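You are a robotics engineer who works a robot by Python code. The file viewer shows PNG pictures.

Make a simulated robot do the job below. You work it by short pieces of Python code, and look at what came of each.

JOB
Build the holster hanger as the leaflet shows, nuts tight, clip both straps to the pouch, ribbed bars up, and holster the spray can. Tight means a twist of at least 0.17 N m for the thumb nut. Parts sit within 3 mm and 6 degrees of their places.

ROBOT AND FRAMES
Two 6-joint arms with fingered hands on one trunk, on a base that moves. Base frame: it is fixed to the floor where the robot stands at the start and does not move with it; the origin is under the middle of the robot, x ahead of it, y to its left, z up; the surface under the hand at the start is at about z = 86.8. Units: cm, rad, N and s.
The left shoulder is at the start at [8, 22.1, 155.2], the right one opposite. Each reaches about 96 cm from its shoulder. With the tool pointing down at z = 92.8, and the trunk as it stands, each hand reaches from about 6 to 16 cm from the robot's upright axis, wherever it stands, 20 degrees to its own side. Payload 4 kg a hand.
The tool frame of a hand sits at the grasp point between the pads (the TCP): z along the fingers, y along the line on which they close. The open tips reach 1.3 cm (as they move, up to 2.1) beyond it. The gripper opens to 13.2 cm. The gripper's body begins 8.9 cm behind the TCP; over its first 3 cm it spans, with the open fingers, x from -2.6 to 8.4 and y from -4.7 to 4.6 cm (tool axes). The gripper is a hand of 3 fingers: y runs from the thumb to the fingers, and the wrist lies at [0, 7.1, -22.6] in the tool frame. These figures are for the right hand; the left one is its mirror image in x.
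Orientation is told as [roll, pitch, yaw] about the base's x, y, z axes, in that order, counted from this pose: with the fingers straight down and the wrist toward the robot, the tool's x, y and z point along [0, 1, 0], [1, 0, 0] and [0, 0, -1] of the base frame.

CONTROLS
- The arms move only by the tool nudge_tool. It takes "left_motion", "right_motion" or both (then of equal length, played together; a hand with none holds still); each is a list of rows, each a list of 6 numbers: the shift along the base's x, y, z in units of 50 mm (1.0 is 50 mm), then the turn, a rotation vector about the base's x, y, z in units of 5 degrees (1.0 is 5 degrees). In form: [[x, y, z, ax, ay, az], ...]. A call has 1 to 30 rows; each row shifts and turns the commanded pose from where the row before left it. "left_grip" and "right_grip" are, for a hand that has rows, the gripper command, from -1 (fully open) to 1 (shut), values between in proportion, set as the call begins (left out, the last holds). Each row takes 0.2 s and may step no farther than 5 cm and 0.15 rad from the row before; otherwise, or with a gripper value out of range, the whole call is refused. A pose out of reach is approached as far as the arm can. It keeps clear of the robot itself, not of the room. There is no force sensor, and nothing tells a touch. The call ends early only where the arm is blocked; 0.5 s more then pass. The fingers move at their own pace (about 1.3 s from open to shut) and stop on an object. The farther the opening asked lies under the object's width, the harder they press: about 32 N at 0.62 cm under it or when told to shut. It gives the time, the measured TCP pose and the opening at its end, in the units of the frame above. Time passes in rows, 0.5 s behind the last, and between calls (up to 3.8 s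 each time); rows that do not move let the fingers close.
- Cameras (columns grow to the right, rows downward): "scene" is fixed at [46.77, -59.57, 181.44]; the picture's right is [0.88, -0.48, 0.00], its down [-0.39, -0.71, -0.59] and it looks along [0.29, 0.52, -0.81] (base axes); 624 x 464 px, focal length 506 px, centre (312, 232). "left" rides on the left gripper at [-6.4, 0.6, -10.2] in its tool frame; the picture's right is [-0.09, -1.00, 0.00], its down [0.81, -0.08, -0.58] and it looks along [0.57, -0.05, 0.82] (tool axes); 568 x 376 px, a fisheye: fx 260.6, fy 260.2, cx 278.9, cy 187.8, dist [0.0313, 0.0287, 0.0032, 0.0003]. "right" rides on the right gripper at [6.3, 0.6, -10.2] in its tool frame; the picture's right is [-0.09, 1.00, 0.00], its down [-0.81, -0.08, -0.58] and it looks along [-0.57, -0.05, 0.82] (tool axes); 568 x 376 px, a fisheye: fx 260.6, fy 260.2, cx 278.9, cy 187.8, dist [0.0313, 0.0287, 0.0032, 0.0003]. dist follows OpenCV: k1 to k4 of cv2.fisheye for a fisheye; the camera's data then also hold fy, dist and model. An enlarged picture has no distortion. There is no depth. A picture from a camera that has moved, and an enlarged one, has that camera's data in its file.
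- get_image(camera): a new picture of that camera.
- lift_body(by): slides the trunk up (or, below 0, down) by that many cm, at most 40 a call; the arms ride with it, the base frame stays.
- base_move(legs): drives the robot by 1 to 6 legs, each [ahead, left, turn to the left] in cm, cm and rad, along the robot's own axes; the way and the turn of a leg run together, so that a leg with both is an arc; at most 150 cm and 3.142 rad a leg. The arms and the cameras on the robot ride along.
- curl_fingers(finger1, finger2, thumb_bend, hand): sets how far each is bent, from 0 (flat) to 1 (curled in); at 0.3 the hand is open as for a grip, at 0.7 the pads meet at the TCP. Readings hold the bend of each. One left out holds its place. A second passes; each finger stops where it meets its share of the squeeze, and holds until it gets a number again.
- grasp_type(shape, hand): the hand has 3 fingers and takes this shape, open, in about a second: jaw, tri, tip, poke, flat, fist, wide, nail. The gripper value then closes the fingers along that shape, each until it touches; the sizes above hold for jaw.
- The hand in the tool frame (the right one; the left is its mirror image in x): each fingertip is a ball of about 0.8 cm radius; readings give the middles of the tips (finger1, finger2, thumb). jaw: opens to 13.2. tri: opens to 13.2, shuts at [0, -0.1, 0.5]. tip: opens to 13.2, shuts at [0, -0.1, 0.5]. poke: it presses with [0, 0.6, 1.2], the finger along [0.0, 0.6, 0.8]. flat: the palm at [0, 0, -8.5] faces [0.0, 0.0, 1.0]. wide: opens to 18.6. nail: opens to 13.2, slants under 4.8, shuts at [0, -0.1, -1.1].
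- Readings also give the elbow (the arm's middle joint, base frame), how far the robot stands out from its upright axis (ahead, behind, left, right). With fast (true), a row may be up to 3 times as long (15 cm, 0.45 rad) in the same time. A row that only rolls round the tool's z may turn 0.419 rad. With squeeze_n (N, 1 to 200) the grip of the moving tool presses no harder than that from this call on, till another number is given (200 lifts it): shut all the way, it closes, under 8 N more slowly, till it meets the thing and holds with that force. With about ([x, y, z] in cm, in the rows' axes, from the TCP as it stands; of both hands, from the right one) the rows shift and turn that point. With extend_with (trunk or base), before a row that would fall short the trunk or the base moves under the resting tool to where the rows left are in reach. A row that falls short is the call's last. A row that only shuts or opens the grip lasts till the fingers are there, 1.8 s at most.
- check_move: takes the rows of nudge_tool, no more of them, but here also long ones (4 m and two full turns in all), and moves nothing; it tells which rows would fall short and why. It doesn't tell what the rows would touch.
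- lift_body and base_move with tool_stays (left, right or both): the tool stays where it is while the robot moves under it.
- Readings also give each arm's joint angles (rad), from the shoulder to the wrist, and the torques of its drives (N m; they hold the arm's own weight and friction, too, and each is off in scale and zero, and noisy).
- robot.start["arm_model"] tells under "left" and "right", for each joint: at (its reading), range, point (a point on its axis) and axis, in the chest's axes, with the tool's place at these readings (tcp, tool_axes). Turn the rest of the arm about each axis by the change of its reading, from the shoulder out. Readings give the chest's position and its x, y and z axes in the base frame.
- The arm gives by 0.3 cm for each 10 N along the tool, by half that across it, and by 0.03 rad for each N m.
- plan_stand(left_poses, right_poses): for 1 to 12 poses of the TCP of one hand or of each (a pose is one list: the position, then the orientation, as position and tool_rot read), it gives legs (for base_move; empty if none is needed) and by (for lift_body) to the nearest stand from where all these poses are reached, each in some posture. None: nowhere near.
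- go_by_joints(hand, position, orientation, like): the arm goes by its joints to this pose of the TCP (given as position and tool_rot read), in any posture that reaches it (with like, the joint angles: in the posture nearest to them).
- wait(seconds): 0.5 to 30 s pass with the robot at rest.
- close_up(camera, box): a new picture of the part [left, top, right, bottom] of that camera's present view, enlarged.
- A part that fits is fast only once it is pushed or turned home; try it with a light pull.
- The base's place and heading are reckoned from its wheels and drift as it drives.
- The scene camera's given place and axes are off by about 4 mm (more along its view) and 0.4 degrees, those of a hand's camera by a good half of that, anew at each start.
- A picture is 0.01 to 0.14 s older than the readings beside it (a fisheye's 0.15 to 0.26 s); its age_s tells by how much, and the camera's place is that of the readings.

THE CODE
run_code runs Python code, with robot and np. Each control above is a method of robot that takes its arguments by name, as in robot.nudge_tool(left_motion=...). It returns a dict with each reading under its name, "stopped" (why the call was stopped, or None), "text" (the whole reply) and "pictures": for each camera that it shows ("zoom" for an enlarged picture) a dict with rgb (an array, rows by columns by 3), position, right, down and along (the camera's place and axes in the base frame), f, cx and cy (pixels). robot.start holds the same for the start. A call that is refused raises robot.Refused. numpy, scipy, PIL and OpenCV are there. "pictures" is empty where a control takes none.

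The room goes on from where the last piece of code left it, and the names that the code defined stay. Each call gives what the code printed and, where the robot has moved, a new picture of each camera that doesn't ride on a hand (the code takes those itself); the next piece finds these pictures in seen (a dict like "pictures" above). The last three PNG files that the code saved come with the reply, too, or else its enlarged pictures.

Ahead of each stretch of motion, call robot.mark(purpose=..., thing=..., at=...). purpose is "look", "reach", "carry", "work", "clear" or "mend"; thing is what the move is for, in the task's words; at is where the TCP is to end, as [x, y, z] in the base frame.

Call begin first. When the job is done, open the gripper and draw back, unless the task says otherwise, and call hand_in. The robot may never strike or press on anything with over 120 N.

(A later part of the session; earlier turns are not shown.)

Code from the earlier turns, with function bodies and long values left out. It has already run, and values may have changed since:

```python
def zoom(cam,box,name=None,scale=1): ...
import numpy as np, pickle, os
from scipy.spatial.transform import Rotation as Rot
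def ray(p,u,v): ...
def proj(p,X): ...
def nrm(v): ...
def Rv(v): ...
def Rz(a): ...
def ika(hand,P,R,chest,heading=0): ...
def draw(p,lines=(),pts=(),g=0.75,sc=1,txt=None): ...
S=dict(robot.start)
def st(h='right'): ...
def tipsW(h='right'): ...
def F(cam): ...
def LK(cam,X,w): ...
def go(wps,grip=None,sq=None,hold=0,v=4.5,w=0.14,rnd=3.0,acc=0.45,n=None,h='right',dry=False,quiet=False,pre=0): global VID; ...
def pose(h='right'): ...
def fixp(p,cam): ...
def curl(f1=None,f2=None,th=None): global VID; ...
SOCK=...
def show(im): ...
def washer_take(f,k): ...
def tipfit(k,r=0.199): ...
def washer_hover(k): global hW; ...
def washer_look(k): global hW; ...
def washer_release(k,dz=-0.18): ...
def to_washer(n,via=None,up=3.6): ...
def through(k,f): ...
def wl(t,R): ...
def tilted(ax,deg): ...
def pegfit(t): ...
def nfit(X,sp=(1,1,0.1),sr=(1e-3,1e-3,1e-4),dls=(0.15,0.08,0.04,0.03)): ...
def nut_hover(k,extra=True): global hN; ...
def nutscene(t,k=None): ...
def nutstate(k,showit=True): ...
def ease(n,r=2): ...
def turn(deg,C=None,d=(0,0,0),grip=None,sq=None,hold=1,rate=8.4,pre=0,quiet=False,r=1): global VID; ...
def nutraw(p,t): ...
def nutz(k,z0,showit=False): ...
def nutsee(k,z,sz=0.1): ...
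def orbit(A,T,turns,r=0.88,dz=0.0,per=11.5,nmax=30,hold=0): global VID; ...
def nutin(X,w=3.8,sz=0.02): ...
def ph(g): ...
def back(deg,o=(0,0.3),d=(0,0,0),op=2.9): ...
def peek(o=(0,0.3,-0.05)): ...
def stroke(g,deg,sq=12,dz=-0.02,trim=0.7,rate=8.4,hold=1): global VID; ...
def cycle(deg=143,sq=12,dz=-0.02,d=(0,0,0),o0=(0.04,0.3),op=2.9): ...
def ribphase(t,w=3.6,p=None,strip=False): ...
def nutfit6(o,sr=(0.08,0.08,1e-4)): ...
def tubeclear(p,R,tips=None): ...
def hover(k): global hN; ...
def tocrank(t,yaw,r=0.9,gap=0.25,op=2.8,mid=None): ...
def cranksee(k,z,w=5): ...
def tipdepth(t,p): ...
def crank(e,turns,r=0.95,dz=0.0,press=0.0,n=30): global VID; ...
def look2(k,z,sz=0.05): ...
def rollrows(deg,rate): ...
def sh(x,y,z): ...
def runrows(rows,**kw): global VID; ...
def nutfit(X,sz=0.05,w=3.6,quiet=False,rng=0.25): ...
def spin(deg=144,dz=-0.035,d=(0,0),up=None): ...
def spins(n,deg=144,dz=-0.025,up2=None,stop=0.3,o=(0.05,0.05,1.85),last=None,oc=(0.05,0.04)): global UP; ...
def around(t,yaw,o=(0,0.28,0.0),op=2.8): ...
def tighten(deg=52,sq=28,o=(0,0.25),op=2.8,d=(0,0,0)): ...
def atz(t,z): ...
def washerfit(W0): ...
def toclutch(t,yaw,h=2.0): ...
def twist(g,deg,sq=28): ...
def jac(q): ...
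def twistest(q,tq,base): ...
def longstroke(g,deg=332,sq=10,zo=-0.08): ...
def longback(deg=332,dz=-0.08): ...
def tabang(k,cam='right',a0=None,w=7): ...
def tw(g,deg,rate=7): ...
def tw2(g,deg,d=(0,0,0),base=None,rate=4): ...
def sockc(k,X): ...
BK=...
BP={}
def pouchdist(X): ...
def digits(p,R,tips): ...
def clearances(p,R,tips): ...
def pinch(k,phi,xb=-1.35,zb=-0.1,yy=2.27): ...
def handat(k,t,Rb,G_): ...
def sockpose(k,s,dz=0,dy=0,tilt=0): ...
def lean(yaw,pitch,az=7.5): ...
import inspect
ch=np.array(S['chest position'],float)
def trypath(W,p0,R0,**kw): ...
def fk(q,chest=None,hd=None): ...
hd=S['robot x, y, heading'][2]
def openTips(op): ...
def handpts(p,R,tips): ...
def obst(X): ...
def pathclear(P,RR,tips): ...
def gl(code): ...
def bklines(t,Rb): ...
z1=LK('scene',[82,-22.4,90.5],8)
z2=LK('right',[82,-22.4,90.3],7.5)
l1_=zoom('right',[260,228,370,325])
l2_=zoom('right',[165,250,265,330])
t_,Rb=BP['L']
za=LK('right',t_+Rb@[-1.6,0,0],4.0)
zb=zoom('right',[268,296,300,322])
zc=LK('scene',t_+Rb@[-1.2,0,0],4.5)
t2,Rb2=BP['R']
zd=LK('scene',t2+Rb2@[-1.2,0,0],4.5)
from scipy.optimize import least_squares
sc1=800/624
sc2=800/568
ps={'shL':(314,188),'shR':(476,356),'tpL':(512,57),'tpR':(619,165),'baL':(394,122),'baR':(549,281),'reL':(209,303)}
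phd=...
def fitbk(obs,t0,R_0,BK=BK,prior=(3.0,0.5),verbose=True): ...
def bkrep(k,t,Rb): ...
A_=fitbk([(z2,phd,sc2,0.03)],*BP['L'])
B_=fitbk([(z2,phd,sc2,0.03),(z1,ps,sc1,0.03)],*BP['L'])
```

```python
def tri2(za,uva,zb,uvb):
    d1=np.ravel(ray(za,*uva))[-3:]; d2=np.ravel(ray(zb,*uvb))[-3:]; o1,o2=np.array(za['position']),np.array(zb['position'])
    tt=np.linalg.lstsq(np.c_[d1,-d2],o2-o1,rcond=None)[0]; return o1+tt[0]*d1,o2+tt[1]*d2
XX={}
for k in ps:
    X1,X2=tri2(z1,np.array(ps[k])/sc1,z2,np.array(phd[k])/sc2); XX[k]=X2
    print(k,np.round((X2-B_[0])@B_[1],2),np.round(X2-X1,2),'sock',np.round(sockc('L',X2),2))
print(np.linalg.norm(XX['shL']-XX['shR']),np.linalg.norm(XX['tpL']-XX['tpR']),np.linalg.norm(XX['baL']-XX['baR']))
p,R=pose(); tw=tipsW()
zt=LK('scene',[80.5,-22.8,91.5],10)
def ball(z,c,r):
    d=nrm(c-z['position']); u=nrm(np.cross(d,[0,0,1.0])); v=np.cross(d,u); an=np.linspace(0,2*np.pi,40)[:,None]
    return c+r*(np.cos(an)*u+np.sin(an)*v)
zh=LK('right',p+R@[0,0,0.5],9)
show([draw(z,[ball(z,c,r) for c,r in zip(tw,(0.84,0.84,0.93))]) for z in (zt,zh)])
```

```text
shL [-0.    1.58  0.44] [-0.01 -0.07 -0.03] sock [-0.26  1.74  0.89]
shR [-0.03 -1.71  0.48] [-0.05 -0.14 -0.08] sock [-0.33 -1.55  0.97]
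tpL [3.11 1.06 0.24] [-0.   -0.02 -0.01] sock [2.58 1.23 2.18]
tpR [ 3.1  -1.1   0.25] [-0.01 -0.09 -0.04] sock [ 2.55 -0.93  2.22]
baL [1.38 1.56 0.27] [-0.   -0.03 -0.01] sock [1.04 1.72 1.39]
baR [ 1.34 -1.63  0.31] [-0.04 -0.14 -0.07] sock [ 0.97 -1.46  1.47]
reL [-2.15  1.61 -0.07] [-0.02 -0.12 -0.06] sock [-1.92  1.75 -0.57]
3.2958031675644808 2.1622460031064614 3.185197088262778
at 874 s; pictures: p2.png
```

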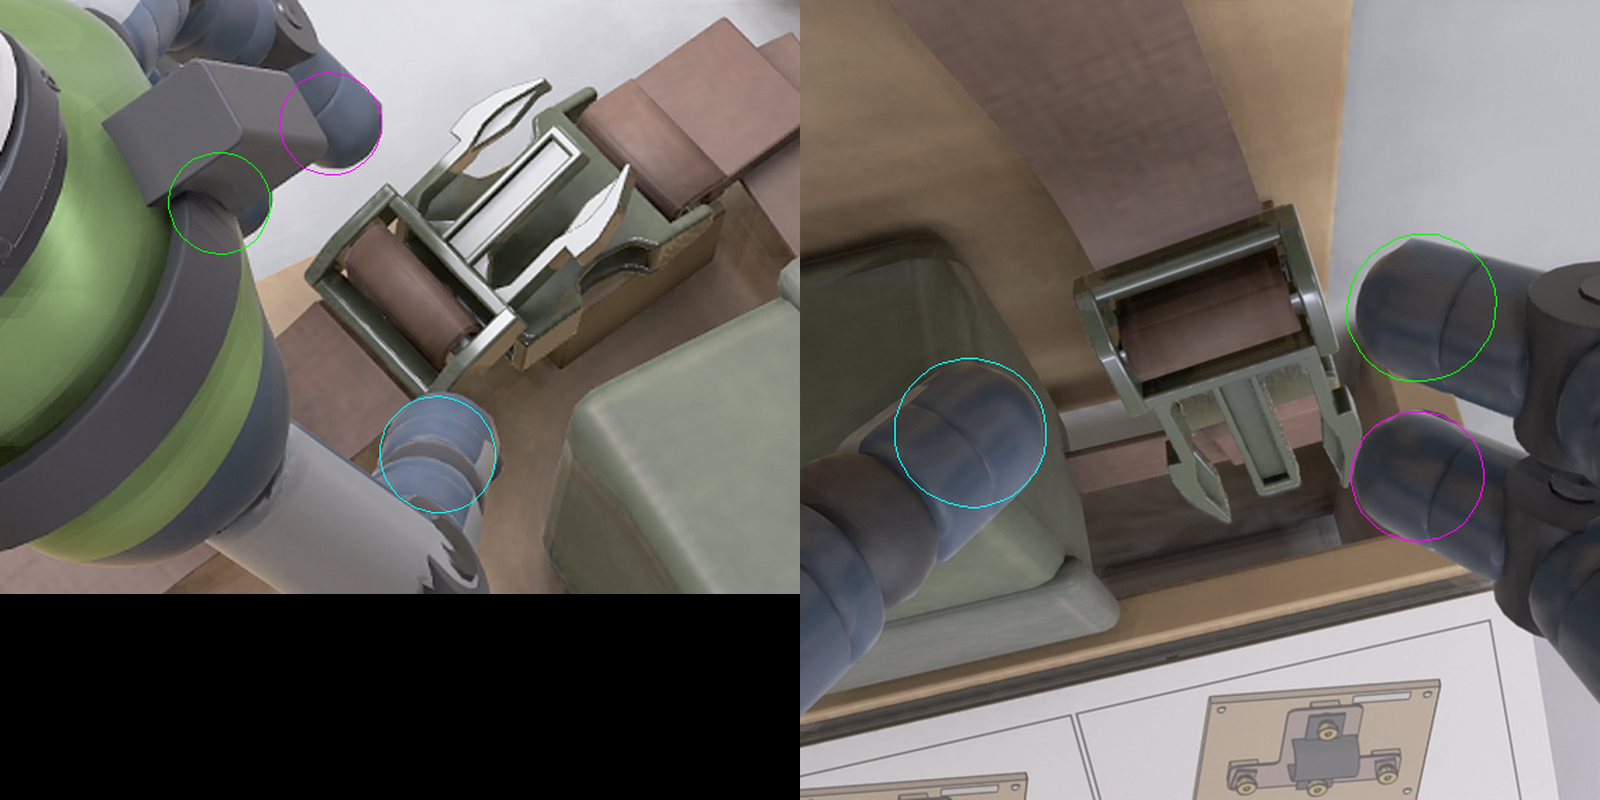

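```python
BK={'shL':[0,1.65,0.46],'shR':[0,-1.65,0.46],'reL':[-2.15,1.64,-0.07],'reR':[-2.15,-1.64,-0.07],'tpL':[3.1,1.08,0.25],'tpR':[3.1,-1.08,0.25],'baL':[1.36,1.59,0.29],'baR':[1.36,-1.59,0.29]}
B_=fitbk([(z2,phd,sc2,0.02),(z1,ps,sc1,0.08)],*B_,BK=BK); bkrep('L',*B_); BP['L']=B_
for phi,xb in ((14,-1.5),(12,-1.45),(10,-1.4)):
    GL=pinch('L',phi,xb,-0.1,2.3); pg,Rg=handat('L',*BP['L'],GL); tips=np.array(S['right_fingertips'])
    tc=np.array([[1.2,2.3,0.5],tips[1],[0,-2.3,0.4]])
    print(phi,xb,pg,'open',clearances(pg,Rg,tips), 'tips in buckle',((pg+tips@Rg.T-B_[0])@B_[1]).round(2).tolist())
    for s_,dz,tl in ((-3.6,1.0,0),(-3.6,0,0),(-1,0,0),(0,0,0)):
        p,R=handat('L',*sockpose('L',s_,dz,0,tl),GL); print('   ',s_,dz,clearances(p,R,tc),'f2 in sock',sockc('L',p+R@tc[1]).round(2),'mg',ika('right',p,R,ch,hd)[0][1].round(2))
```

```text
res [ 1.2  0.2  1.  -0.4 -0.2  0.5 -0.3  0.2 -0.2  0.  -0.1 -0.7 -1.4 -0.3  2.2  1.4 -0.4  1.   0.5  1.9 -0.5  0.6  0.2  1.3 -0.7  0.8  0.5  2.   0.2  2.1]
L shoulder rel. slot [-0.1   0.11  1.01] roll -0.6 tilt 28.2 yaw 0.7 tips [array([2.62, 1.2 , 2.47]), array([ 2.64, -0.9 ,  2.48])]
14 -1.5 [ 81.012 -22.655  90.462] open pouch [np.float64(5.56), np.float64(5.13), np.float64(-0.17)] board 1.38 cam z 91.8 tips in buckle [[-1.39, 2.72, -0.03], [0.87, 2.16, 0.5], [-1.64, -2.94, -0.17]]
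    -3.6 1.0 pouch [np.float64(6.36), np.float64(5.17), np.float64(3.12)] board 2.17 cam z 97.9 f2 in sock [-2.73  2.16  1.02] mg 0.68
    -3.6 0 pouch [np.float64(6.36), np.float64(5.17), np.float64(3.12)] board 1.17 cam z 96.9 f2 in sock [-2.73  2.16  0.02] mg 0.7
    -1 0 pouch [np.float64(5.29), np.float64(4.93), np.float64(0.75)] board 1.17 cam z 96.9 f2 in sock [-0.13  2.16  0.02] mg 0.71
    0 0 pouch [np.float64(5.11), np.float64(5.09), np.float64(-0.16)] board 1.17 cam z 96.9 f2 in sock [0.87 2.16 0.02] mg 0.72
12 -1.45 [ 81.081 -22.645  90.481] open pouch [np.float64(5.56), np.float64(5.15), np.float64(-0.2)] board 1.41 cam z 92.2 tips in buckle [[-1.33, 2.72, -0.04], [0.94, 2.16, 0.41], [-1.59, -2.94, -0.16]]
    -3.6 1.0 pouch [np.float64(6.33), np.float64(5.15), np.float64(3.08)] board 2.16 cam z 98.2 f2 in sock [-2.66  2.16  0.94] mg 0.65
    -3.6 0 pouch [np.float64(6.33), np.float64(5.15), np.float64(3.08)] board 1.16 cam z 97.2 f2 in sock [-2.66  2.16 -0.06] mg 0.68
    -1 0 pouch [np.float64(5.28), np.float64(4.93), np.float64(0.68)] board 1.16 cam z 97.2 f2 in sock [-0.06  2.16 -0.06] mg 0.69
    0 0 pouch [np.float64(5.11), np.float64(5.1), np.float64(-0.25)] board 1.16 cam z 97.2 f2 in sock [ 0.94  2.16 -0.06] mg 0.7
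10 -1.4 [ 81.149 -22.635  90.498] open pouch [np.float64(5.56), np.float64(5.17), np.float64(-0.25)] board 1.44 cam z 92.7 tips in buckle [[-1.28, 2.72, -0.04], [1.0, 2.16, 0.33], [-1.54, -2.94, -0.16]]
    -3.6 1.0 pouch [np.float64(6.31), np.float64(5.13), np.float64(3.03)] board 2.17 cam z 98.5 f2 in sock [-2.6   2.16  0.85] mg 0.63
    -3.6 0 pouch [np.float64(6.31), np.float64(5.13), np.float64(3.03)] board 1.17 cam z 97.5 f2 in sock [-2.6   2.16 -0.15] mg 0.65
    -1 0 pouch [np.float64(5.27), np.float64(4.94), np.float64(0.6)] board 1.17 cam z 97.5 f2 in sock [ 0.    2.16 -0.15] mg 0.67
    0 0 pouch [np.float64(5.1), np.float64(5.11), np.float64(-0.33)] board 1.17 cam z 97.5 f2 in sock [ 1.    2.16 -0.15] mg 0.67
at 874 s; pictures: none, as the robot has not moved
```

```python
GL=pinch('L',14,-1.5,-0.1,2.3); pg,Rg=handat('L',*BP['L'],GL); tips=np.array(S['right_fingertips'])
print([ (np.round(sockc('L',c),1).tolist(),round(pouchdist(c)-r,2)) for c,r in digits(pg,Rg,tips)[2]])
def pouchlines():
    A=Rz(np.radians(-2.45)); o=np.array([85.3,-33.8,89.75]); hx,hy,hz=4.2,7.6,2.55; r=0.55; L=[]
    for z,ins in ((-hz+0.2,0),(0,0),(hz-r,0),(hz-r*0.3,r*0.3)):
        an=np.linspace(0,np.pi/2,6); c=[[-hx+r-(r-ins)*np.cos(t),hy-r+(r-ins)*np.sin(t),z] for t in an]
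        L.append(o+np.array([[-hx+ins,0,z]]+c+[[hx,hy-ins,z]])@A.T)
    return L
za=LK('scene',[82,-26,90.5],10); zb=LK('right',[82,-26,90.5],10)
show([draw(z,pouchlines(),g=0.6) for z in (za,zb)])
```

```text
[([-1.4, -2.8, -0.4], np.float64(-0.06)), ([-1.7, -3.1, -0.2], np.float64(-0.17)), ([-2.0, -3.4, 0.1], np.float64(-0.15)), ([-2.3, -3.7, 0.3], np.float64(-0.02)), ([-2.6, -4.0, 0.5], np.float64(0.18)), ([-2.9, -4.3, 0.7], np.float64(0.39)), ([-3.3, -4.5, 1.1], np.float64(0.75)), ([-3.7, -4.7, 1.5], np.float64(1.13)), ([-4.1, -4.9, 1.9], np.float64(1.51)), ([-4.5, -5.1, 2.3], np.float64(1.93)), ([-5.0, -5.3, 2.7], np.float64(2.38))]
at 874 s; pictures: p3.png
```

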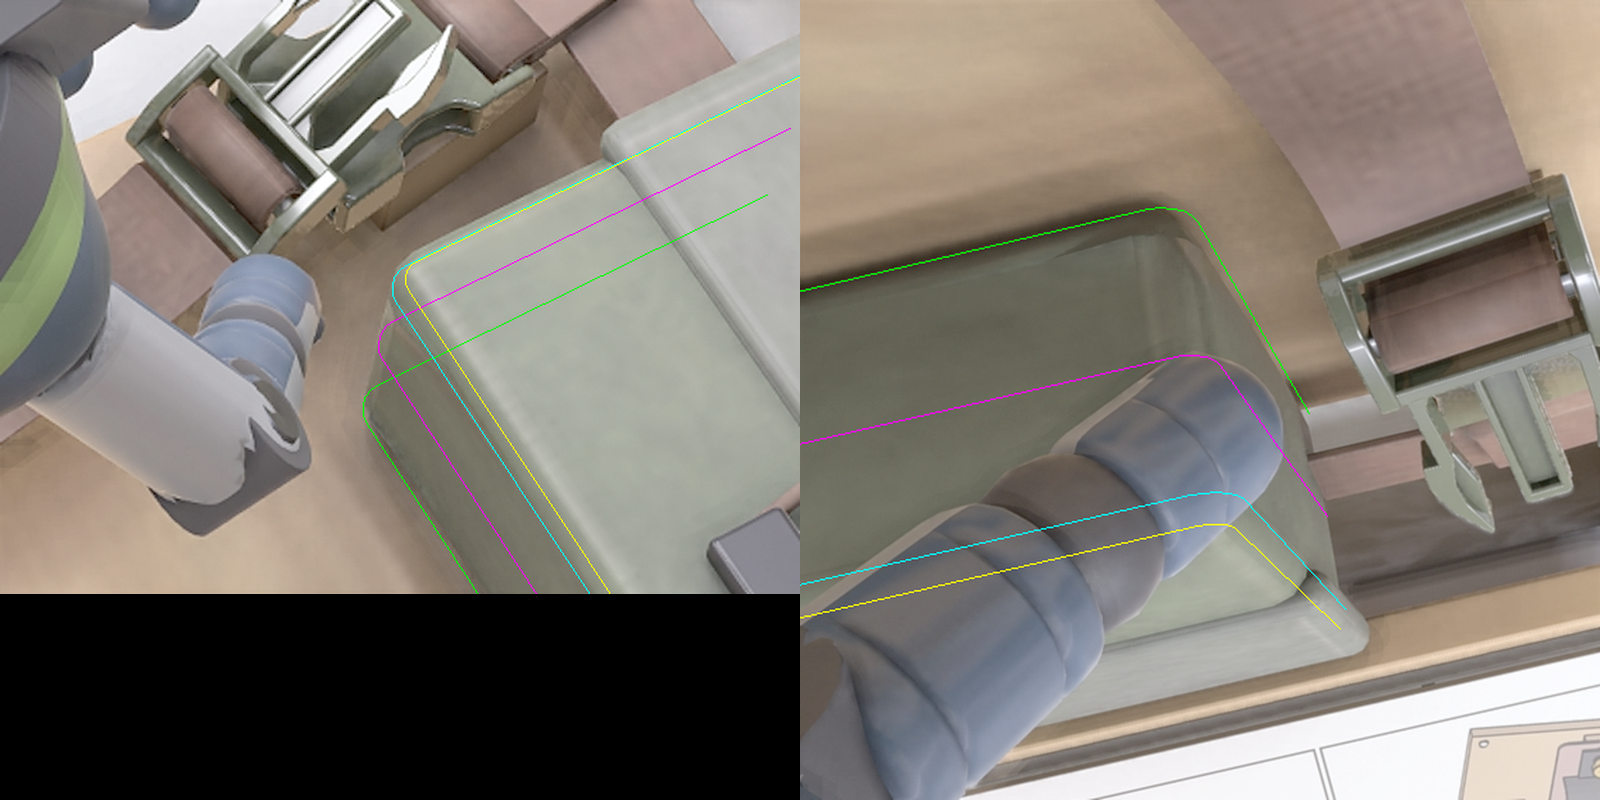

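```python
def pinch2(k,phi,xb,zb,dl,yy=2.3):
    t,R=pinch(k,phi,xb,zb,yy); c=np.array([xb,0,zb]); A=Rz(np.radians(dl)); return c+A@(t-c),A@R
GL=pinch2('L',13,-1.58,-0.12,-2.5); pg,Rg=handat('L',*BP['L'],GL)
tp=np.array([[1.17,2.69,0.47],[-1.2,3.9,0.5],[0,-2.6,0.42]])
print(pg,clearances(pg,Rg,tp),((pg+tp@Rg.T-BP['L'][0])@BP['L'][1]).round(2).tolist())
cam=pg+Rg@[6.3,0.6,-10.2]; print('cam',cam, obst(cam))
p,R=handat('L',*sockpose('L',0),GL); print(clearances(p,R,[[1.2,2.3,0.5],tp[1],[0,-2.3,0.4]]))
robot.mark(purpose='reach',thing='strap buckle',at=pg.tolist())
curl(f2=0.51,th=0.594)
```

```text
[ 80.959 -22.683  90.4  ] pouch [np.float64(5.55), np.float64(6.18), np.float64(0.1)] board 1.32 cam z 92.0 [[-1.35, 2.71, -0.05], [1.21, 3.17, 0.51], [-1.77, -2.69, -0.16]]
cam [ 69.605 -21.915  94.219] {'tube': np.float64(8.085947669943264), 'pouch': np.float64(12.88729553183595), 'board': np.float64(5.6188182149028165), 'nuts': np.float64(3.3517179477427663)}
pouch [np.float64(5.11), np.float64(6.15), np.float64(0.05)] board 1.14 cam z 97.0
t=875.0 [ 79.194 -22.912  92.61 ] rpy [-37.76  -9.    87.26] open 4.1 tips [[1.17, 2.69, 0.47], [-1.16, 3.94, 0.51], [0.01, -2.85, 0.42]] bend [0.58, 0.51, 0.58] chest [14.59, 10.93, 153.23]
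at 875 s; pictures: scene
```

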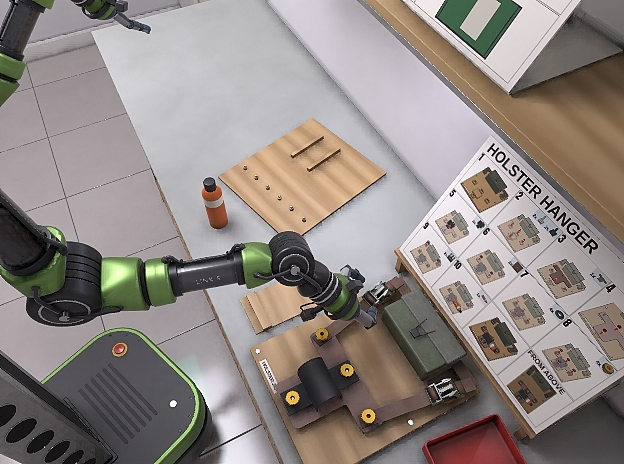

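```python
pg2=pg+BP['L'][1]@[0,0.23,0]
tp=np.array(S['right_fingertips']); print(clearances(pg2,Rg,tp),((pg2+tp@Rg.T-BP['L'][0])@BP['L'][1]).round(2).tolist())
def JT(): return np.array(S['right_joint torques'])
print(JT())
go([(pg2-1.2*Rg[:,2],Rg),(pg2,Rg)],v=0.8,rnd=0.8,hold=1)
print(JT()); st()
def look(k,X,w=8,lines=None,g=0.65):
    za=LK('scene',X,w); zb=LK('right',X,w); tw=tipsW()
    show([draw(z,(lines or [])+[ball(z,c,r) for c,r in zip(tw,(0.84,0.84,0.93))],g=g) for z in (za,zb)]); return za,zb
z1,z2=look('L',[81.8,-22.4,90.3],8,bklines(*BP['L']))
p,R=pose(); print(((tipsW()-BP['L'][0])@BP['L'][1]).round(2))
```

```text
pouch [np.float64(5.78), np.float64(6.46), np.float64(0.14)] board 1.27 cam z 92.0 [[-1.35, 2.94, -0.05], [1.19, 3.45, 0.5], [-1.85, -2.7, -0.18]]
[ 0.43  9.62 -0.88  7.47 -0.22  0.7  -0.22]
rows 7 margin 1.02 can 23.6 every row is in reach
t=877.1 at [ 80.874 -22.29   90.434] err [-0.053  0.166  0.035] rot err [-0.08  0.25 -0.25] yaw 85.1 open 4.06 chest z 153.42
[ 1.79 11.87 -0.55  7.25 -0.71  0.87  0.05]
t=877.1 [ 80.874 -22.29   90.434] rpy [-39.65 -11.06  85.2 ] open 4.06 tips [[1.17, 2.69, 0.47], [-1.16, 3.94, 0.51], [0.06, -2.69, 0.44]] bend [0.58, 0.51, 0.59] chest [14.52, 11.08, 153.42]
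[[-1.35  3.11 -0.02]
 [ 1.19  3.61  0.52]
 [-1.86 -2.36 -0.14]]
at 877 s; pictures: scene, p4.png
```

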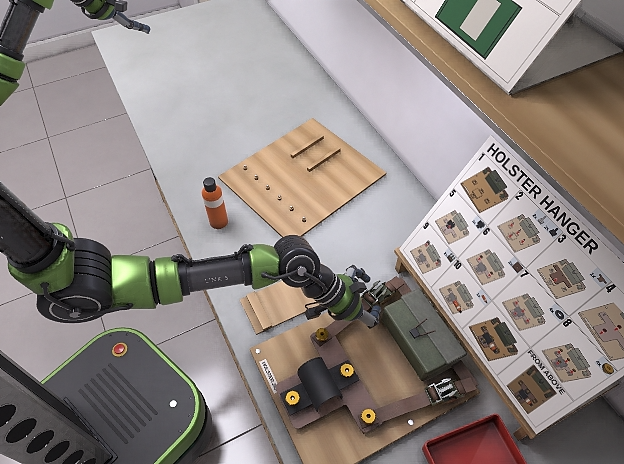

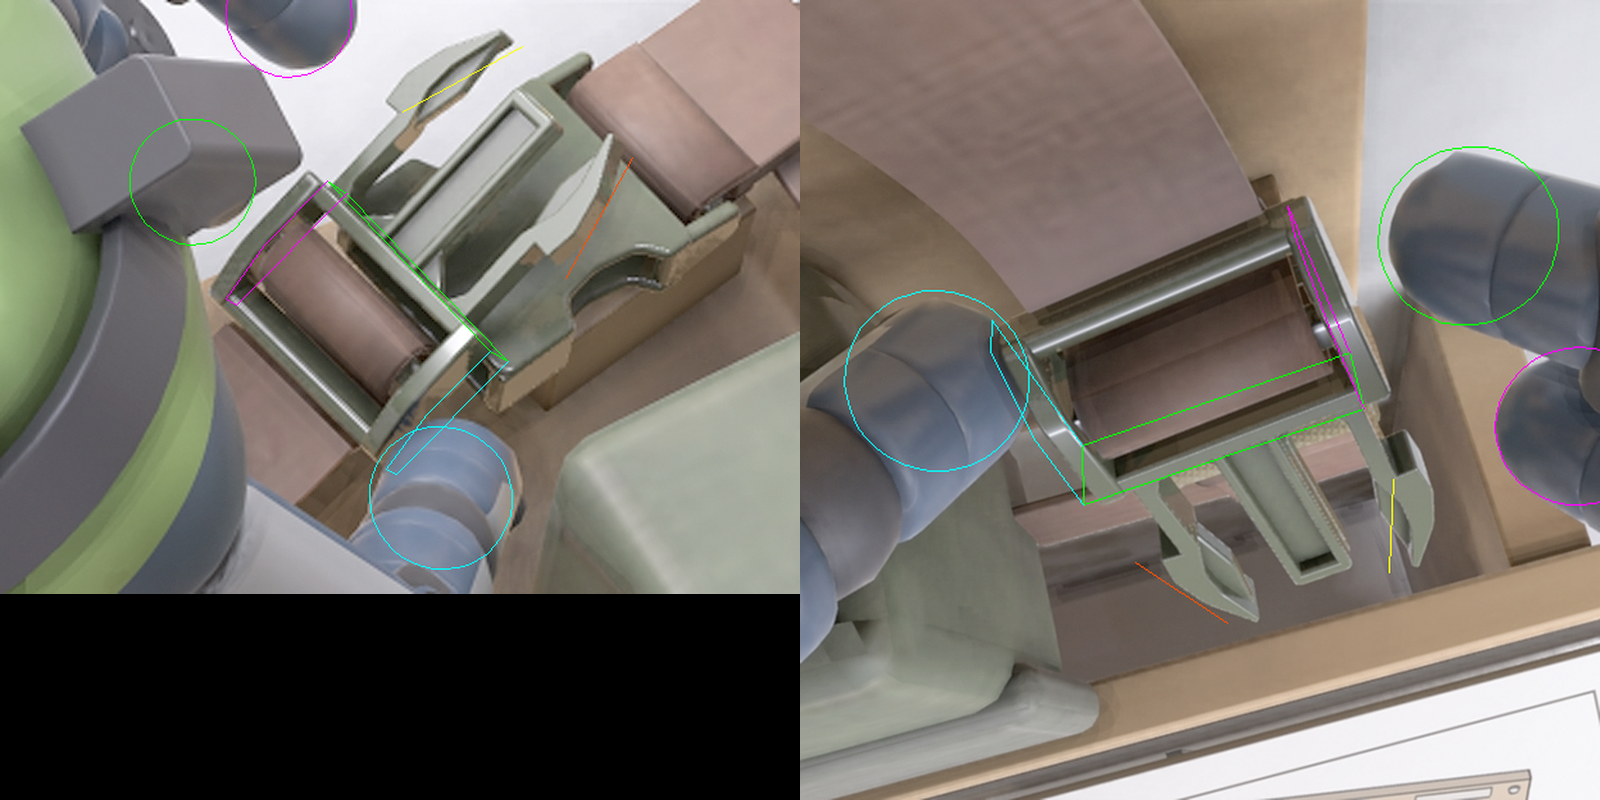

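```python
ps={'shL':(309,171),'shR':(475,332),'tpL':(503,31),'tpR':(611,133),'baL':(387,102),'baR':(545,254),'reL':(217,288)}
phd={'shL':(590,397),'shR':(300,497),'tpL':(618,566),'tpR':(457,620),'baL':(623,465),'baR':(363,560),'reL':(513,200)}
B_=fitbk([(z2,phd,sc2,0.02),(z1,ps,sc1,0.05)],*BP['L'],BK=BK); bkrep('L',*B_)
print(((tipsW()-B_[0])@B_[1]).round(2))
p,R=pose(); f1c=p+R@[1.19,2.05,0.48]; print('f1 closed',((f1c-B_[0])@B_[1]).round(2))
```

```text
res [ 1.3 -2.3  3.   1.2  0.9  0.5 -0.4  0.8 -1.6  0.5 -0.6 -1.6  0.1  1.6 -0.  -0.1  1.2  1.7 -0.9 -0.2  0.5  1.5 -0.7 -0.4  1.3  2.  -0.6  2. ]
L shoulder rel. slot [-0.09  0.39  0.95] roll -2.1 tilt 30.8 yaw 2.6 tips [array([2.54, 1.56, 2.5 ]), array([ 2.6 , -0.54,  2.57])]
[[-1.25  2.86  0.13]
 [ 1.32  3.29  0.56]
 [-1.92 -2.59 -0.03]]
f1 closed [-1.47  2.26  0.08]
at 877 s; pictures: none, as the robot has not moved
```

```python
p,R=pose(); tgt=p+B_[1]@[0.2,-0.04,-0.14]
go([(tgt,R)],v=0.3,n=2)
print(((tipsW()-B_[0])@B_[1]).round(2))
curl(f1=0.72,th=0.72); print(JT())
z1,z2=look('L',[81.8,-22.2,90.3],8,bklines(*B_))
```

```text
rows 2 margin 1.14 can 23.4 every row is in reach
t=878.2 at [ 80.927 -22.245  90.446] err [-0.194  0.047  0.029] rot err [-0.11  0.18 -0.18] yaw 84.9 open 4.1 chest z 153.41
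[[-1.19  2.9   0.11]
 [ 1.39  3.33  0.53]
 [-1.87 -2.55 -0.04]]
t=879.7 [ 81.359 -23.152  90.044] rpy [-39.48 -10.77  84.74] open 0.25 tips [[1.16, 0.37, 0.15], [-1.16, 3.94, 0.51], [-0.06, -0.93, 0.46]] bend [0.72, 0.51, 0.7] chest [14.73, 10.51, 153.42]
[-8.18 10.05 -0.19  7.9   1.65  2.59 -0.13]
at 880 s; pictures: scene, p5.png
```

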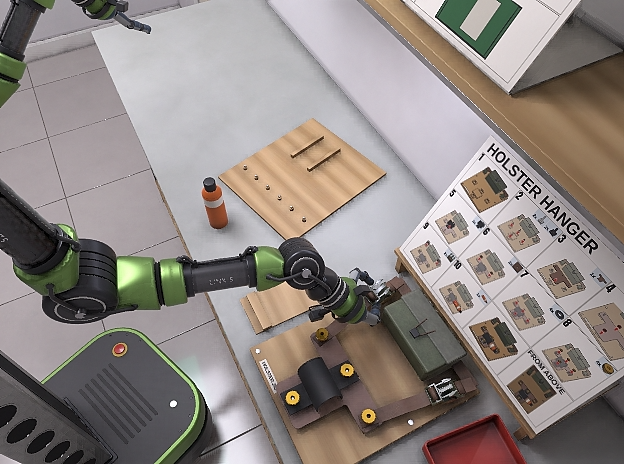

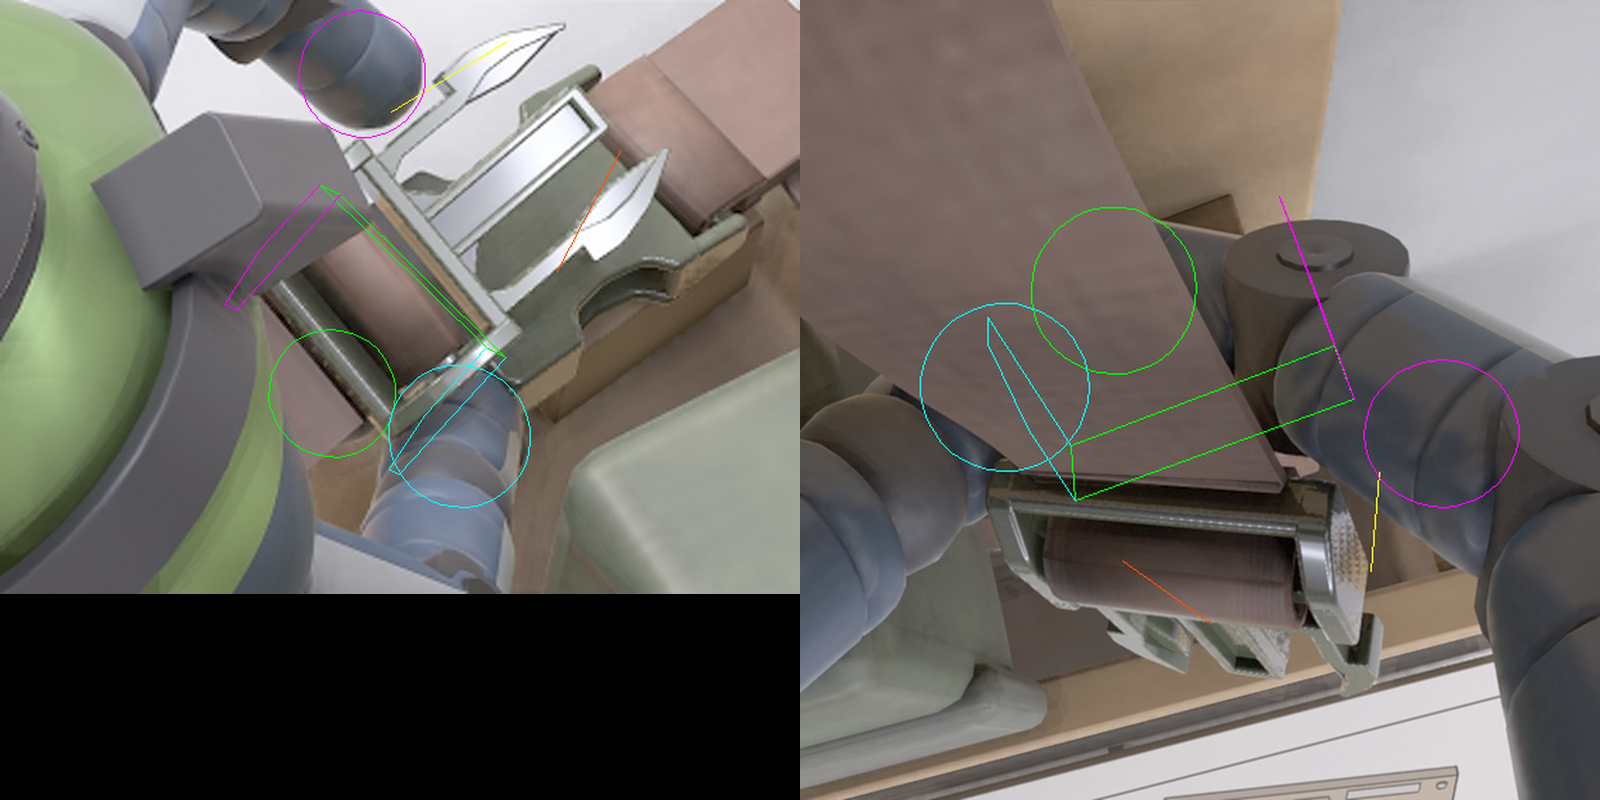

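```python
p,R=pose()
za=LK('right',p+R@[-0.3,0.4,-1.5],5.5); zb=LK('scene',[81.8,-22.6,91],7)
show([draw(za,g=0.5),draw(zb,g=0.5)]); show(draw(fixp(F('right'),'right'),sc=1.6,g=0.6))
print([sockc('L',t).round(2) for t in tipsW()])
```

```text
[array([-1.63,  0.06, -0.73]), array([1.07, 2.82, 1.11]), array([-0.83, -1.53, -0.44])]
at 880 s; pictures: p6.png, p7.png
```

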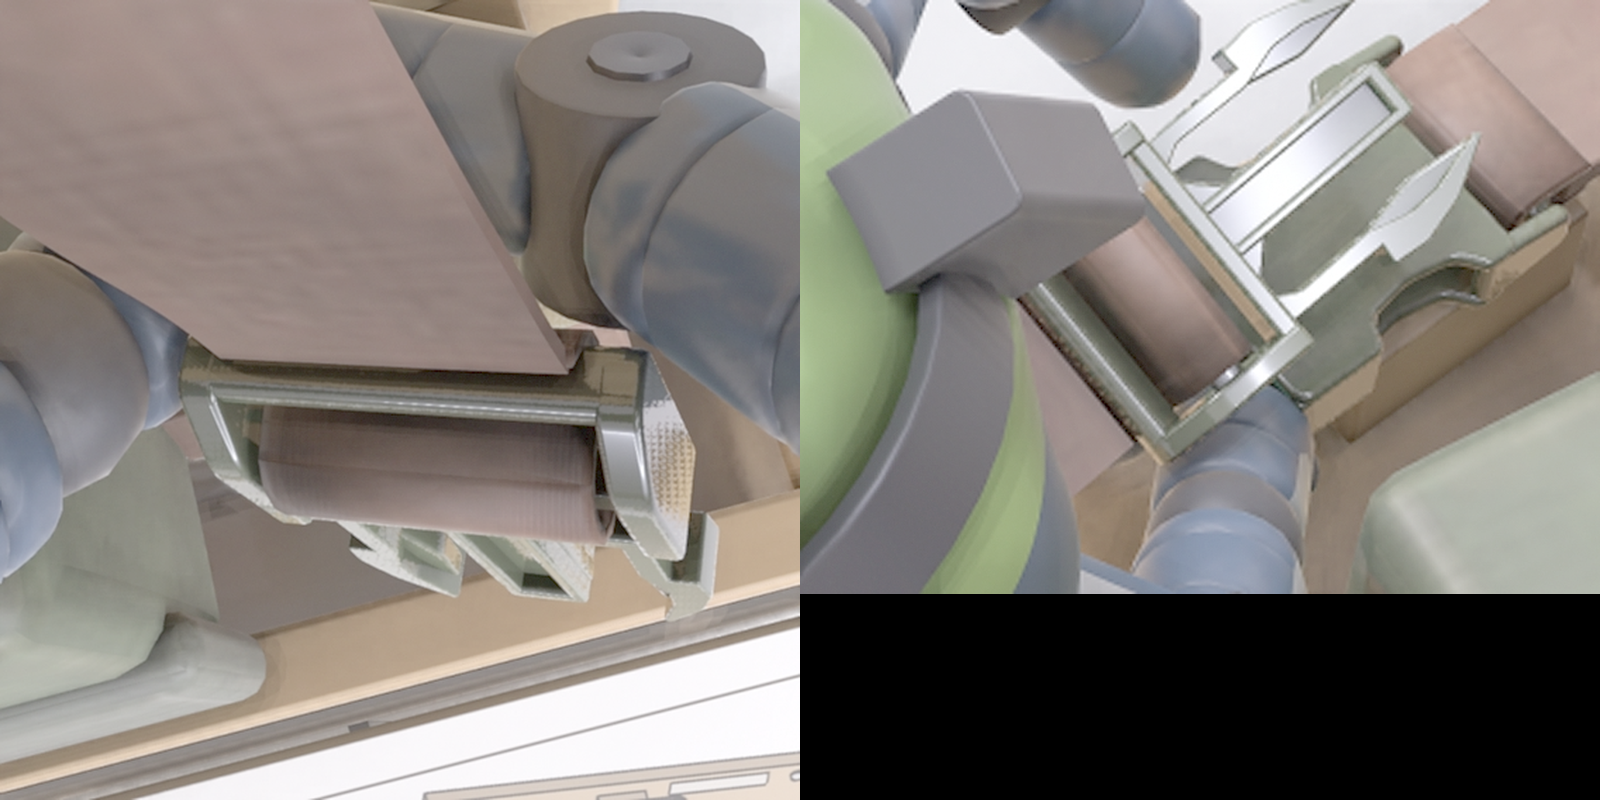

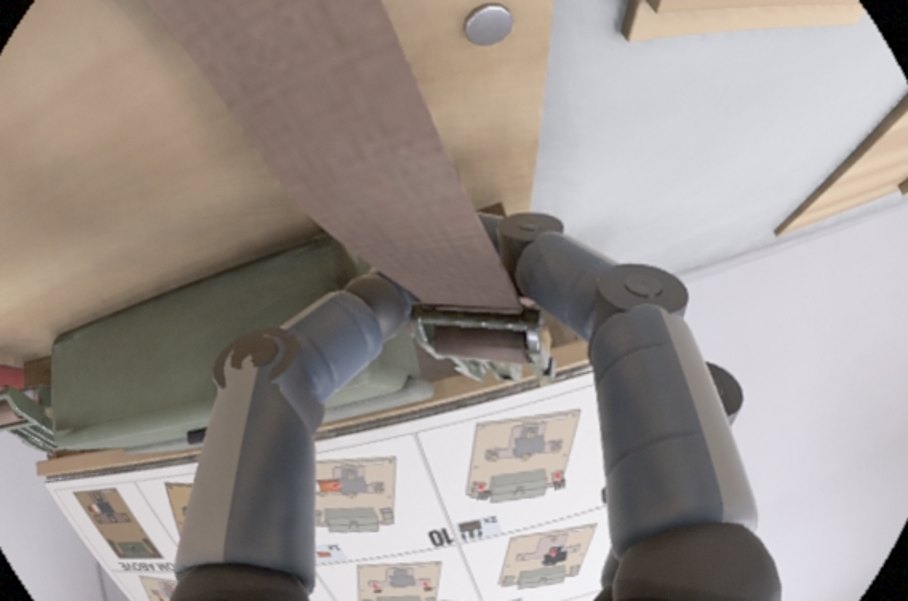

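```python
za=zoom('right',[280,105,350,175]); c_,a_=SOCK['L']
zb=LK('scene',c_+Rz(a_)@[-1.8,-0.8,-1.5],6)
c2,a2_=SOCK['R']; zc=LK('scene',c2+Rz(a2_)@[-1.2,-0.8,-1.2],7); zd=LK('right',c2+Rz(a2_)@[-1.2,0,-1.0],9)
l1_=zoom('right',[300,340,376,376]); l2_=zoom('scene',[480,255,530,292])
ims=[draw(z,g=0.5) for z in (za,zb,zc,l2_)]+([draw(zd,g=0.5)] if zd else [])+[draw(l1_).rotate(180)]
show(ims)
```

```text
at 880 s; pictures: p8.png
```

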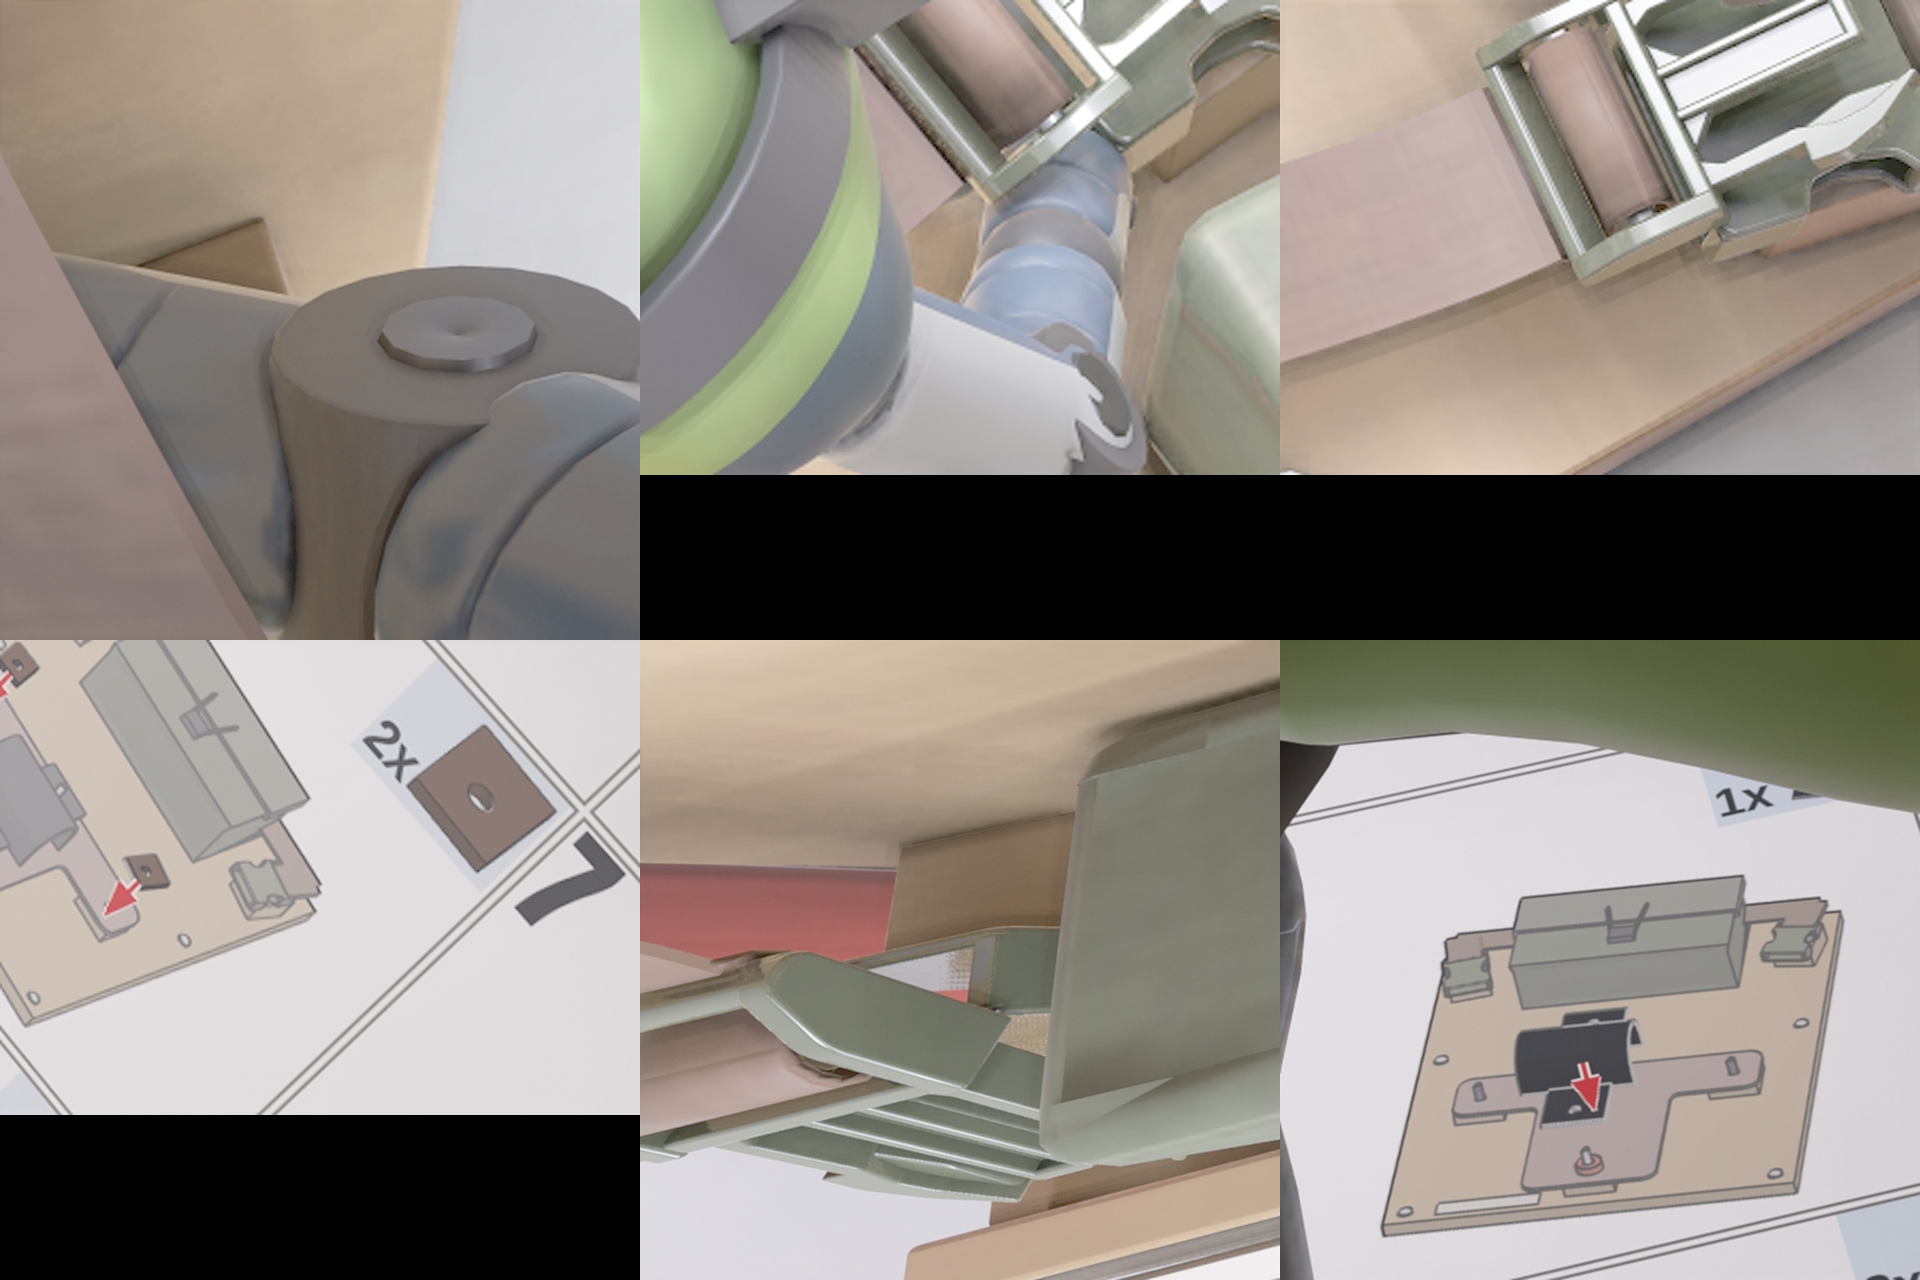

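```python
t2,Rb2=BP['R']
zd=LK('right',t2+Rb2@[-0.6,1.6,-0.1],6); ze=LK('scene',t2+Rb2@[0.3,0,0],7)
def socklines(k):
    c,a=SOCK[k]; f=lambda X:c+np.array(X,float)@Rz(a).T
    return [f([[0,1.61,0],[0,-1.61,0],[0,-1.61,-0.95],[0,1.61,-0.95],[0,1.61,0]]),f([[0,1.61,0],[1.2,1.61,0]]),f([[0,-1.61,0],[1.2,-1.61,0]])]
show([draw(zd,g=0.5),draw(zd,bklines(t2,Rb2)+socklines('R'),g=0.5),draw(ze,g=0.6),draw(ze,bklines(t2,Rb2)+socklines('R'),g=0.6)])
print(zd['rgb'].shape, zd['position'])
```

```text
(568, 568, 3) [ 70.181 -22.222  93.872]
at 880 s; pictures: p9.png
```

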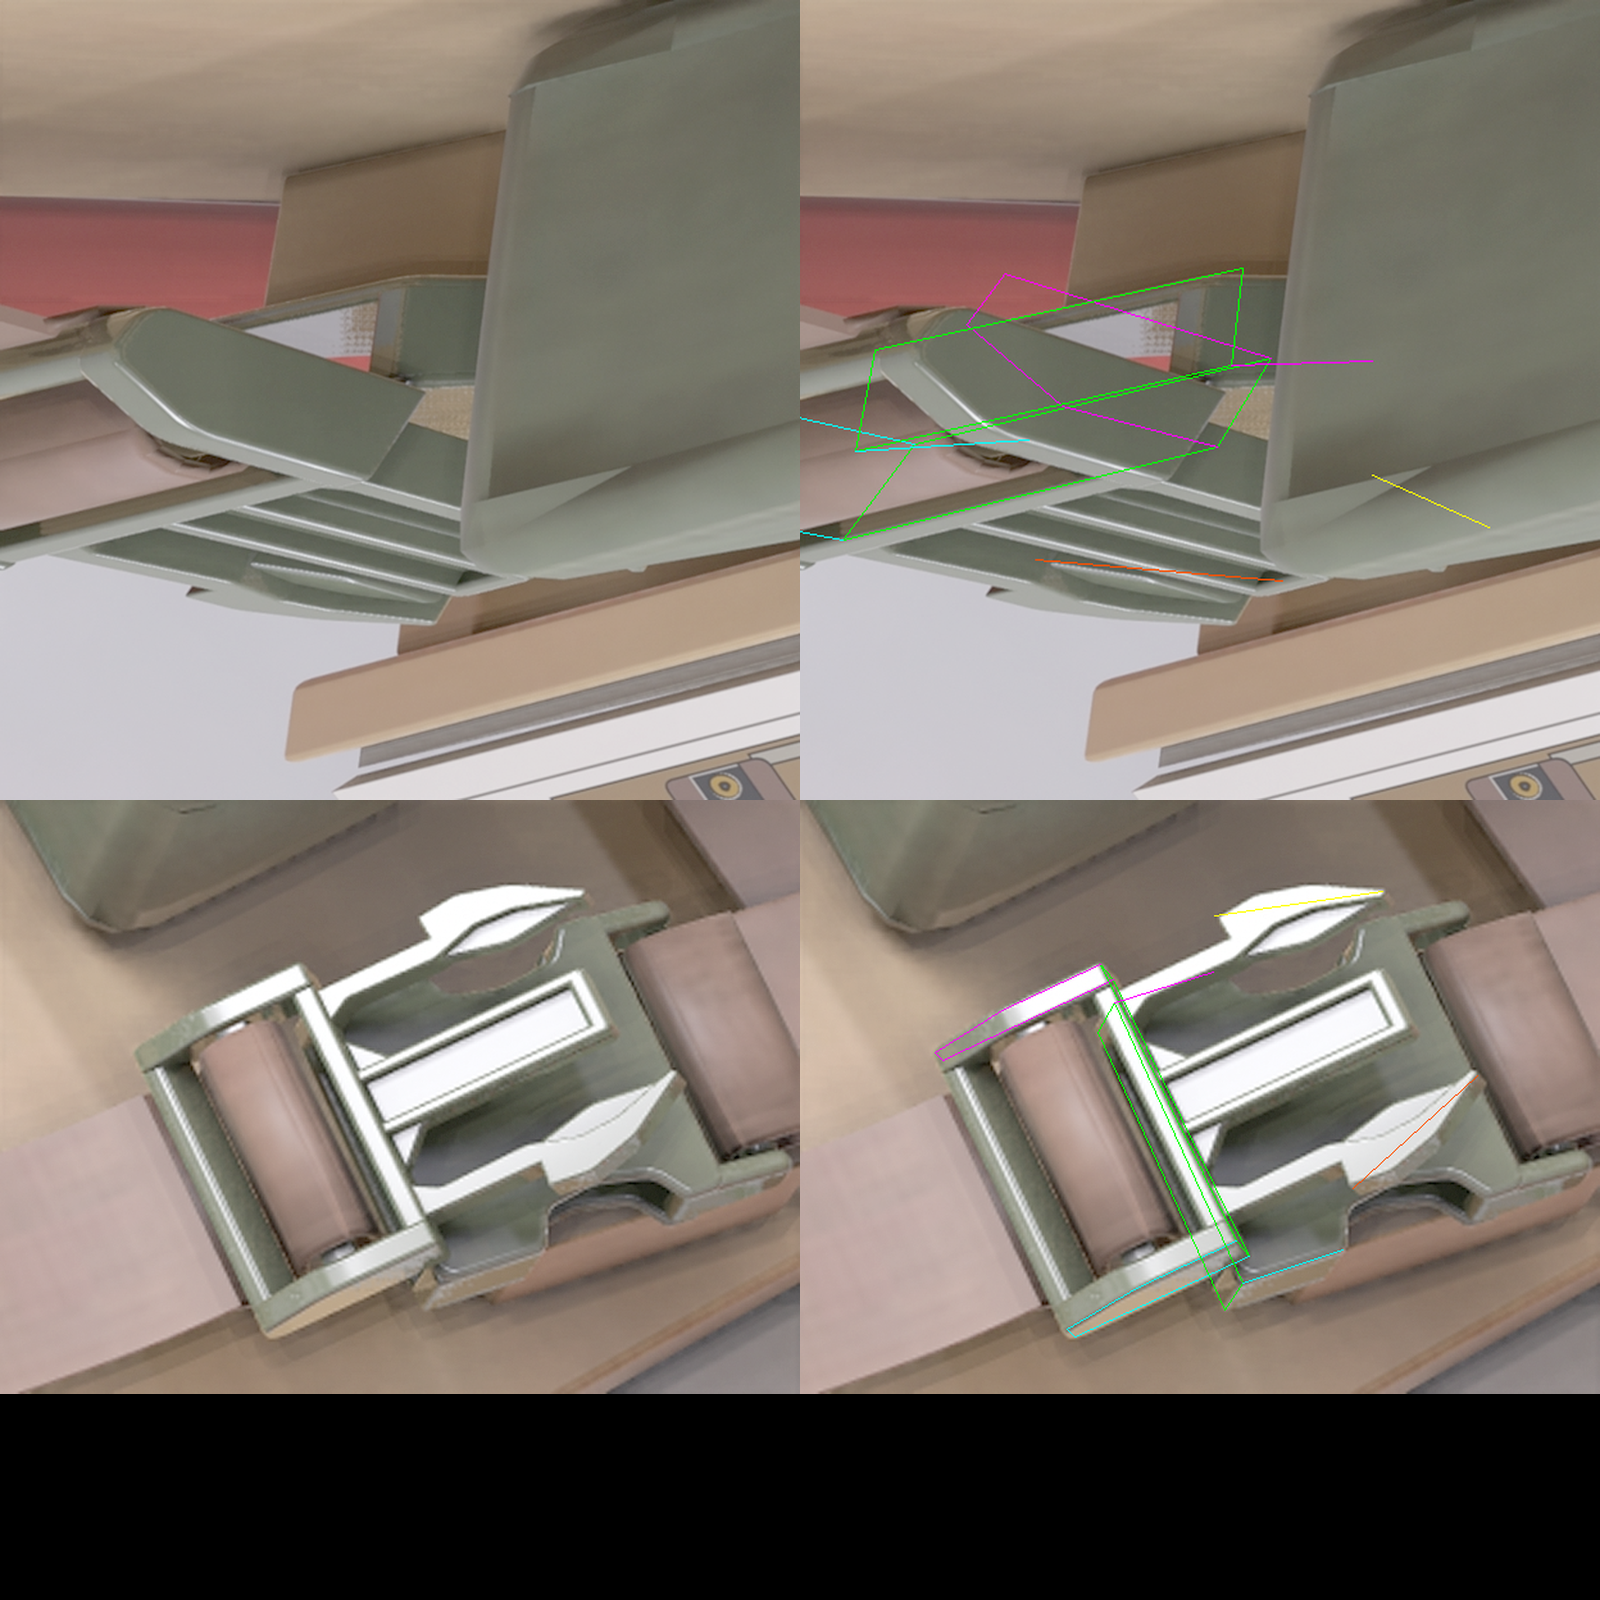

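```python
q=np.array(S['right_joint angles']); print(q, S['right_joint torques'])
dT=np.array([-8.18,10.05,-0.19,7.9,1.65,2.59,-0.13])-np.array([1.1,10.7,-0.7,7.35,-0.45,0.8,-0.1])
def Jn(q):
    p,R=fk(q); J=[]
    for i in (0,1,3,4,5,6):
        e=np.zeros(7); e[i]=1e-4; p2,R2=fk(q+e); J.append(np.r_[(p2-p)/100/1e-4,Rot.from_matrix(R2@R.T).as_rotvec()/1e-4])
    return np.array(J)
J=Jn(q); w_=np.array([1,1,1,3,3,3.])
Fh=np.linalg.lstsq(J[:,:3]*w_[:,None],-dT[[0,1,3,4,5,6]]*w_,rcond=None)[0]; print('force on hand',Fh,'in socket axes',Fh@Rz(SOCK['L'][1]), J[:,:3]@Fh)
za=LK('scene',[73,-23.5,89.5],14); zb=LK('right',[76,-23,90],9)
show([draw(za,g=0.6)]+([draw(zb,g=0.6)] if zb else []))
```

```text
[ 0.616  0.049  0.     1.417 -0.592 -0.871 -1.19 ] [-8.18, 10.05, -0.19, 7.9, 1.65, 2.59, -0.13]
force on hand [ -2.776 -15.432  -1.884] in socket axes [ -4.78  -14.934  -1.884] [ 8.42  -0.091 -0.533 -2.598 -1.446 -0.038]
at 880 s; pictures: p10.png
```

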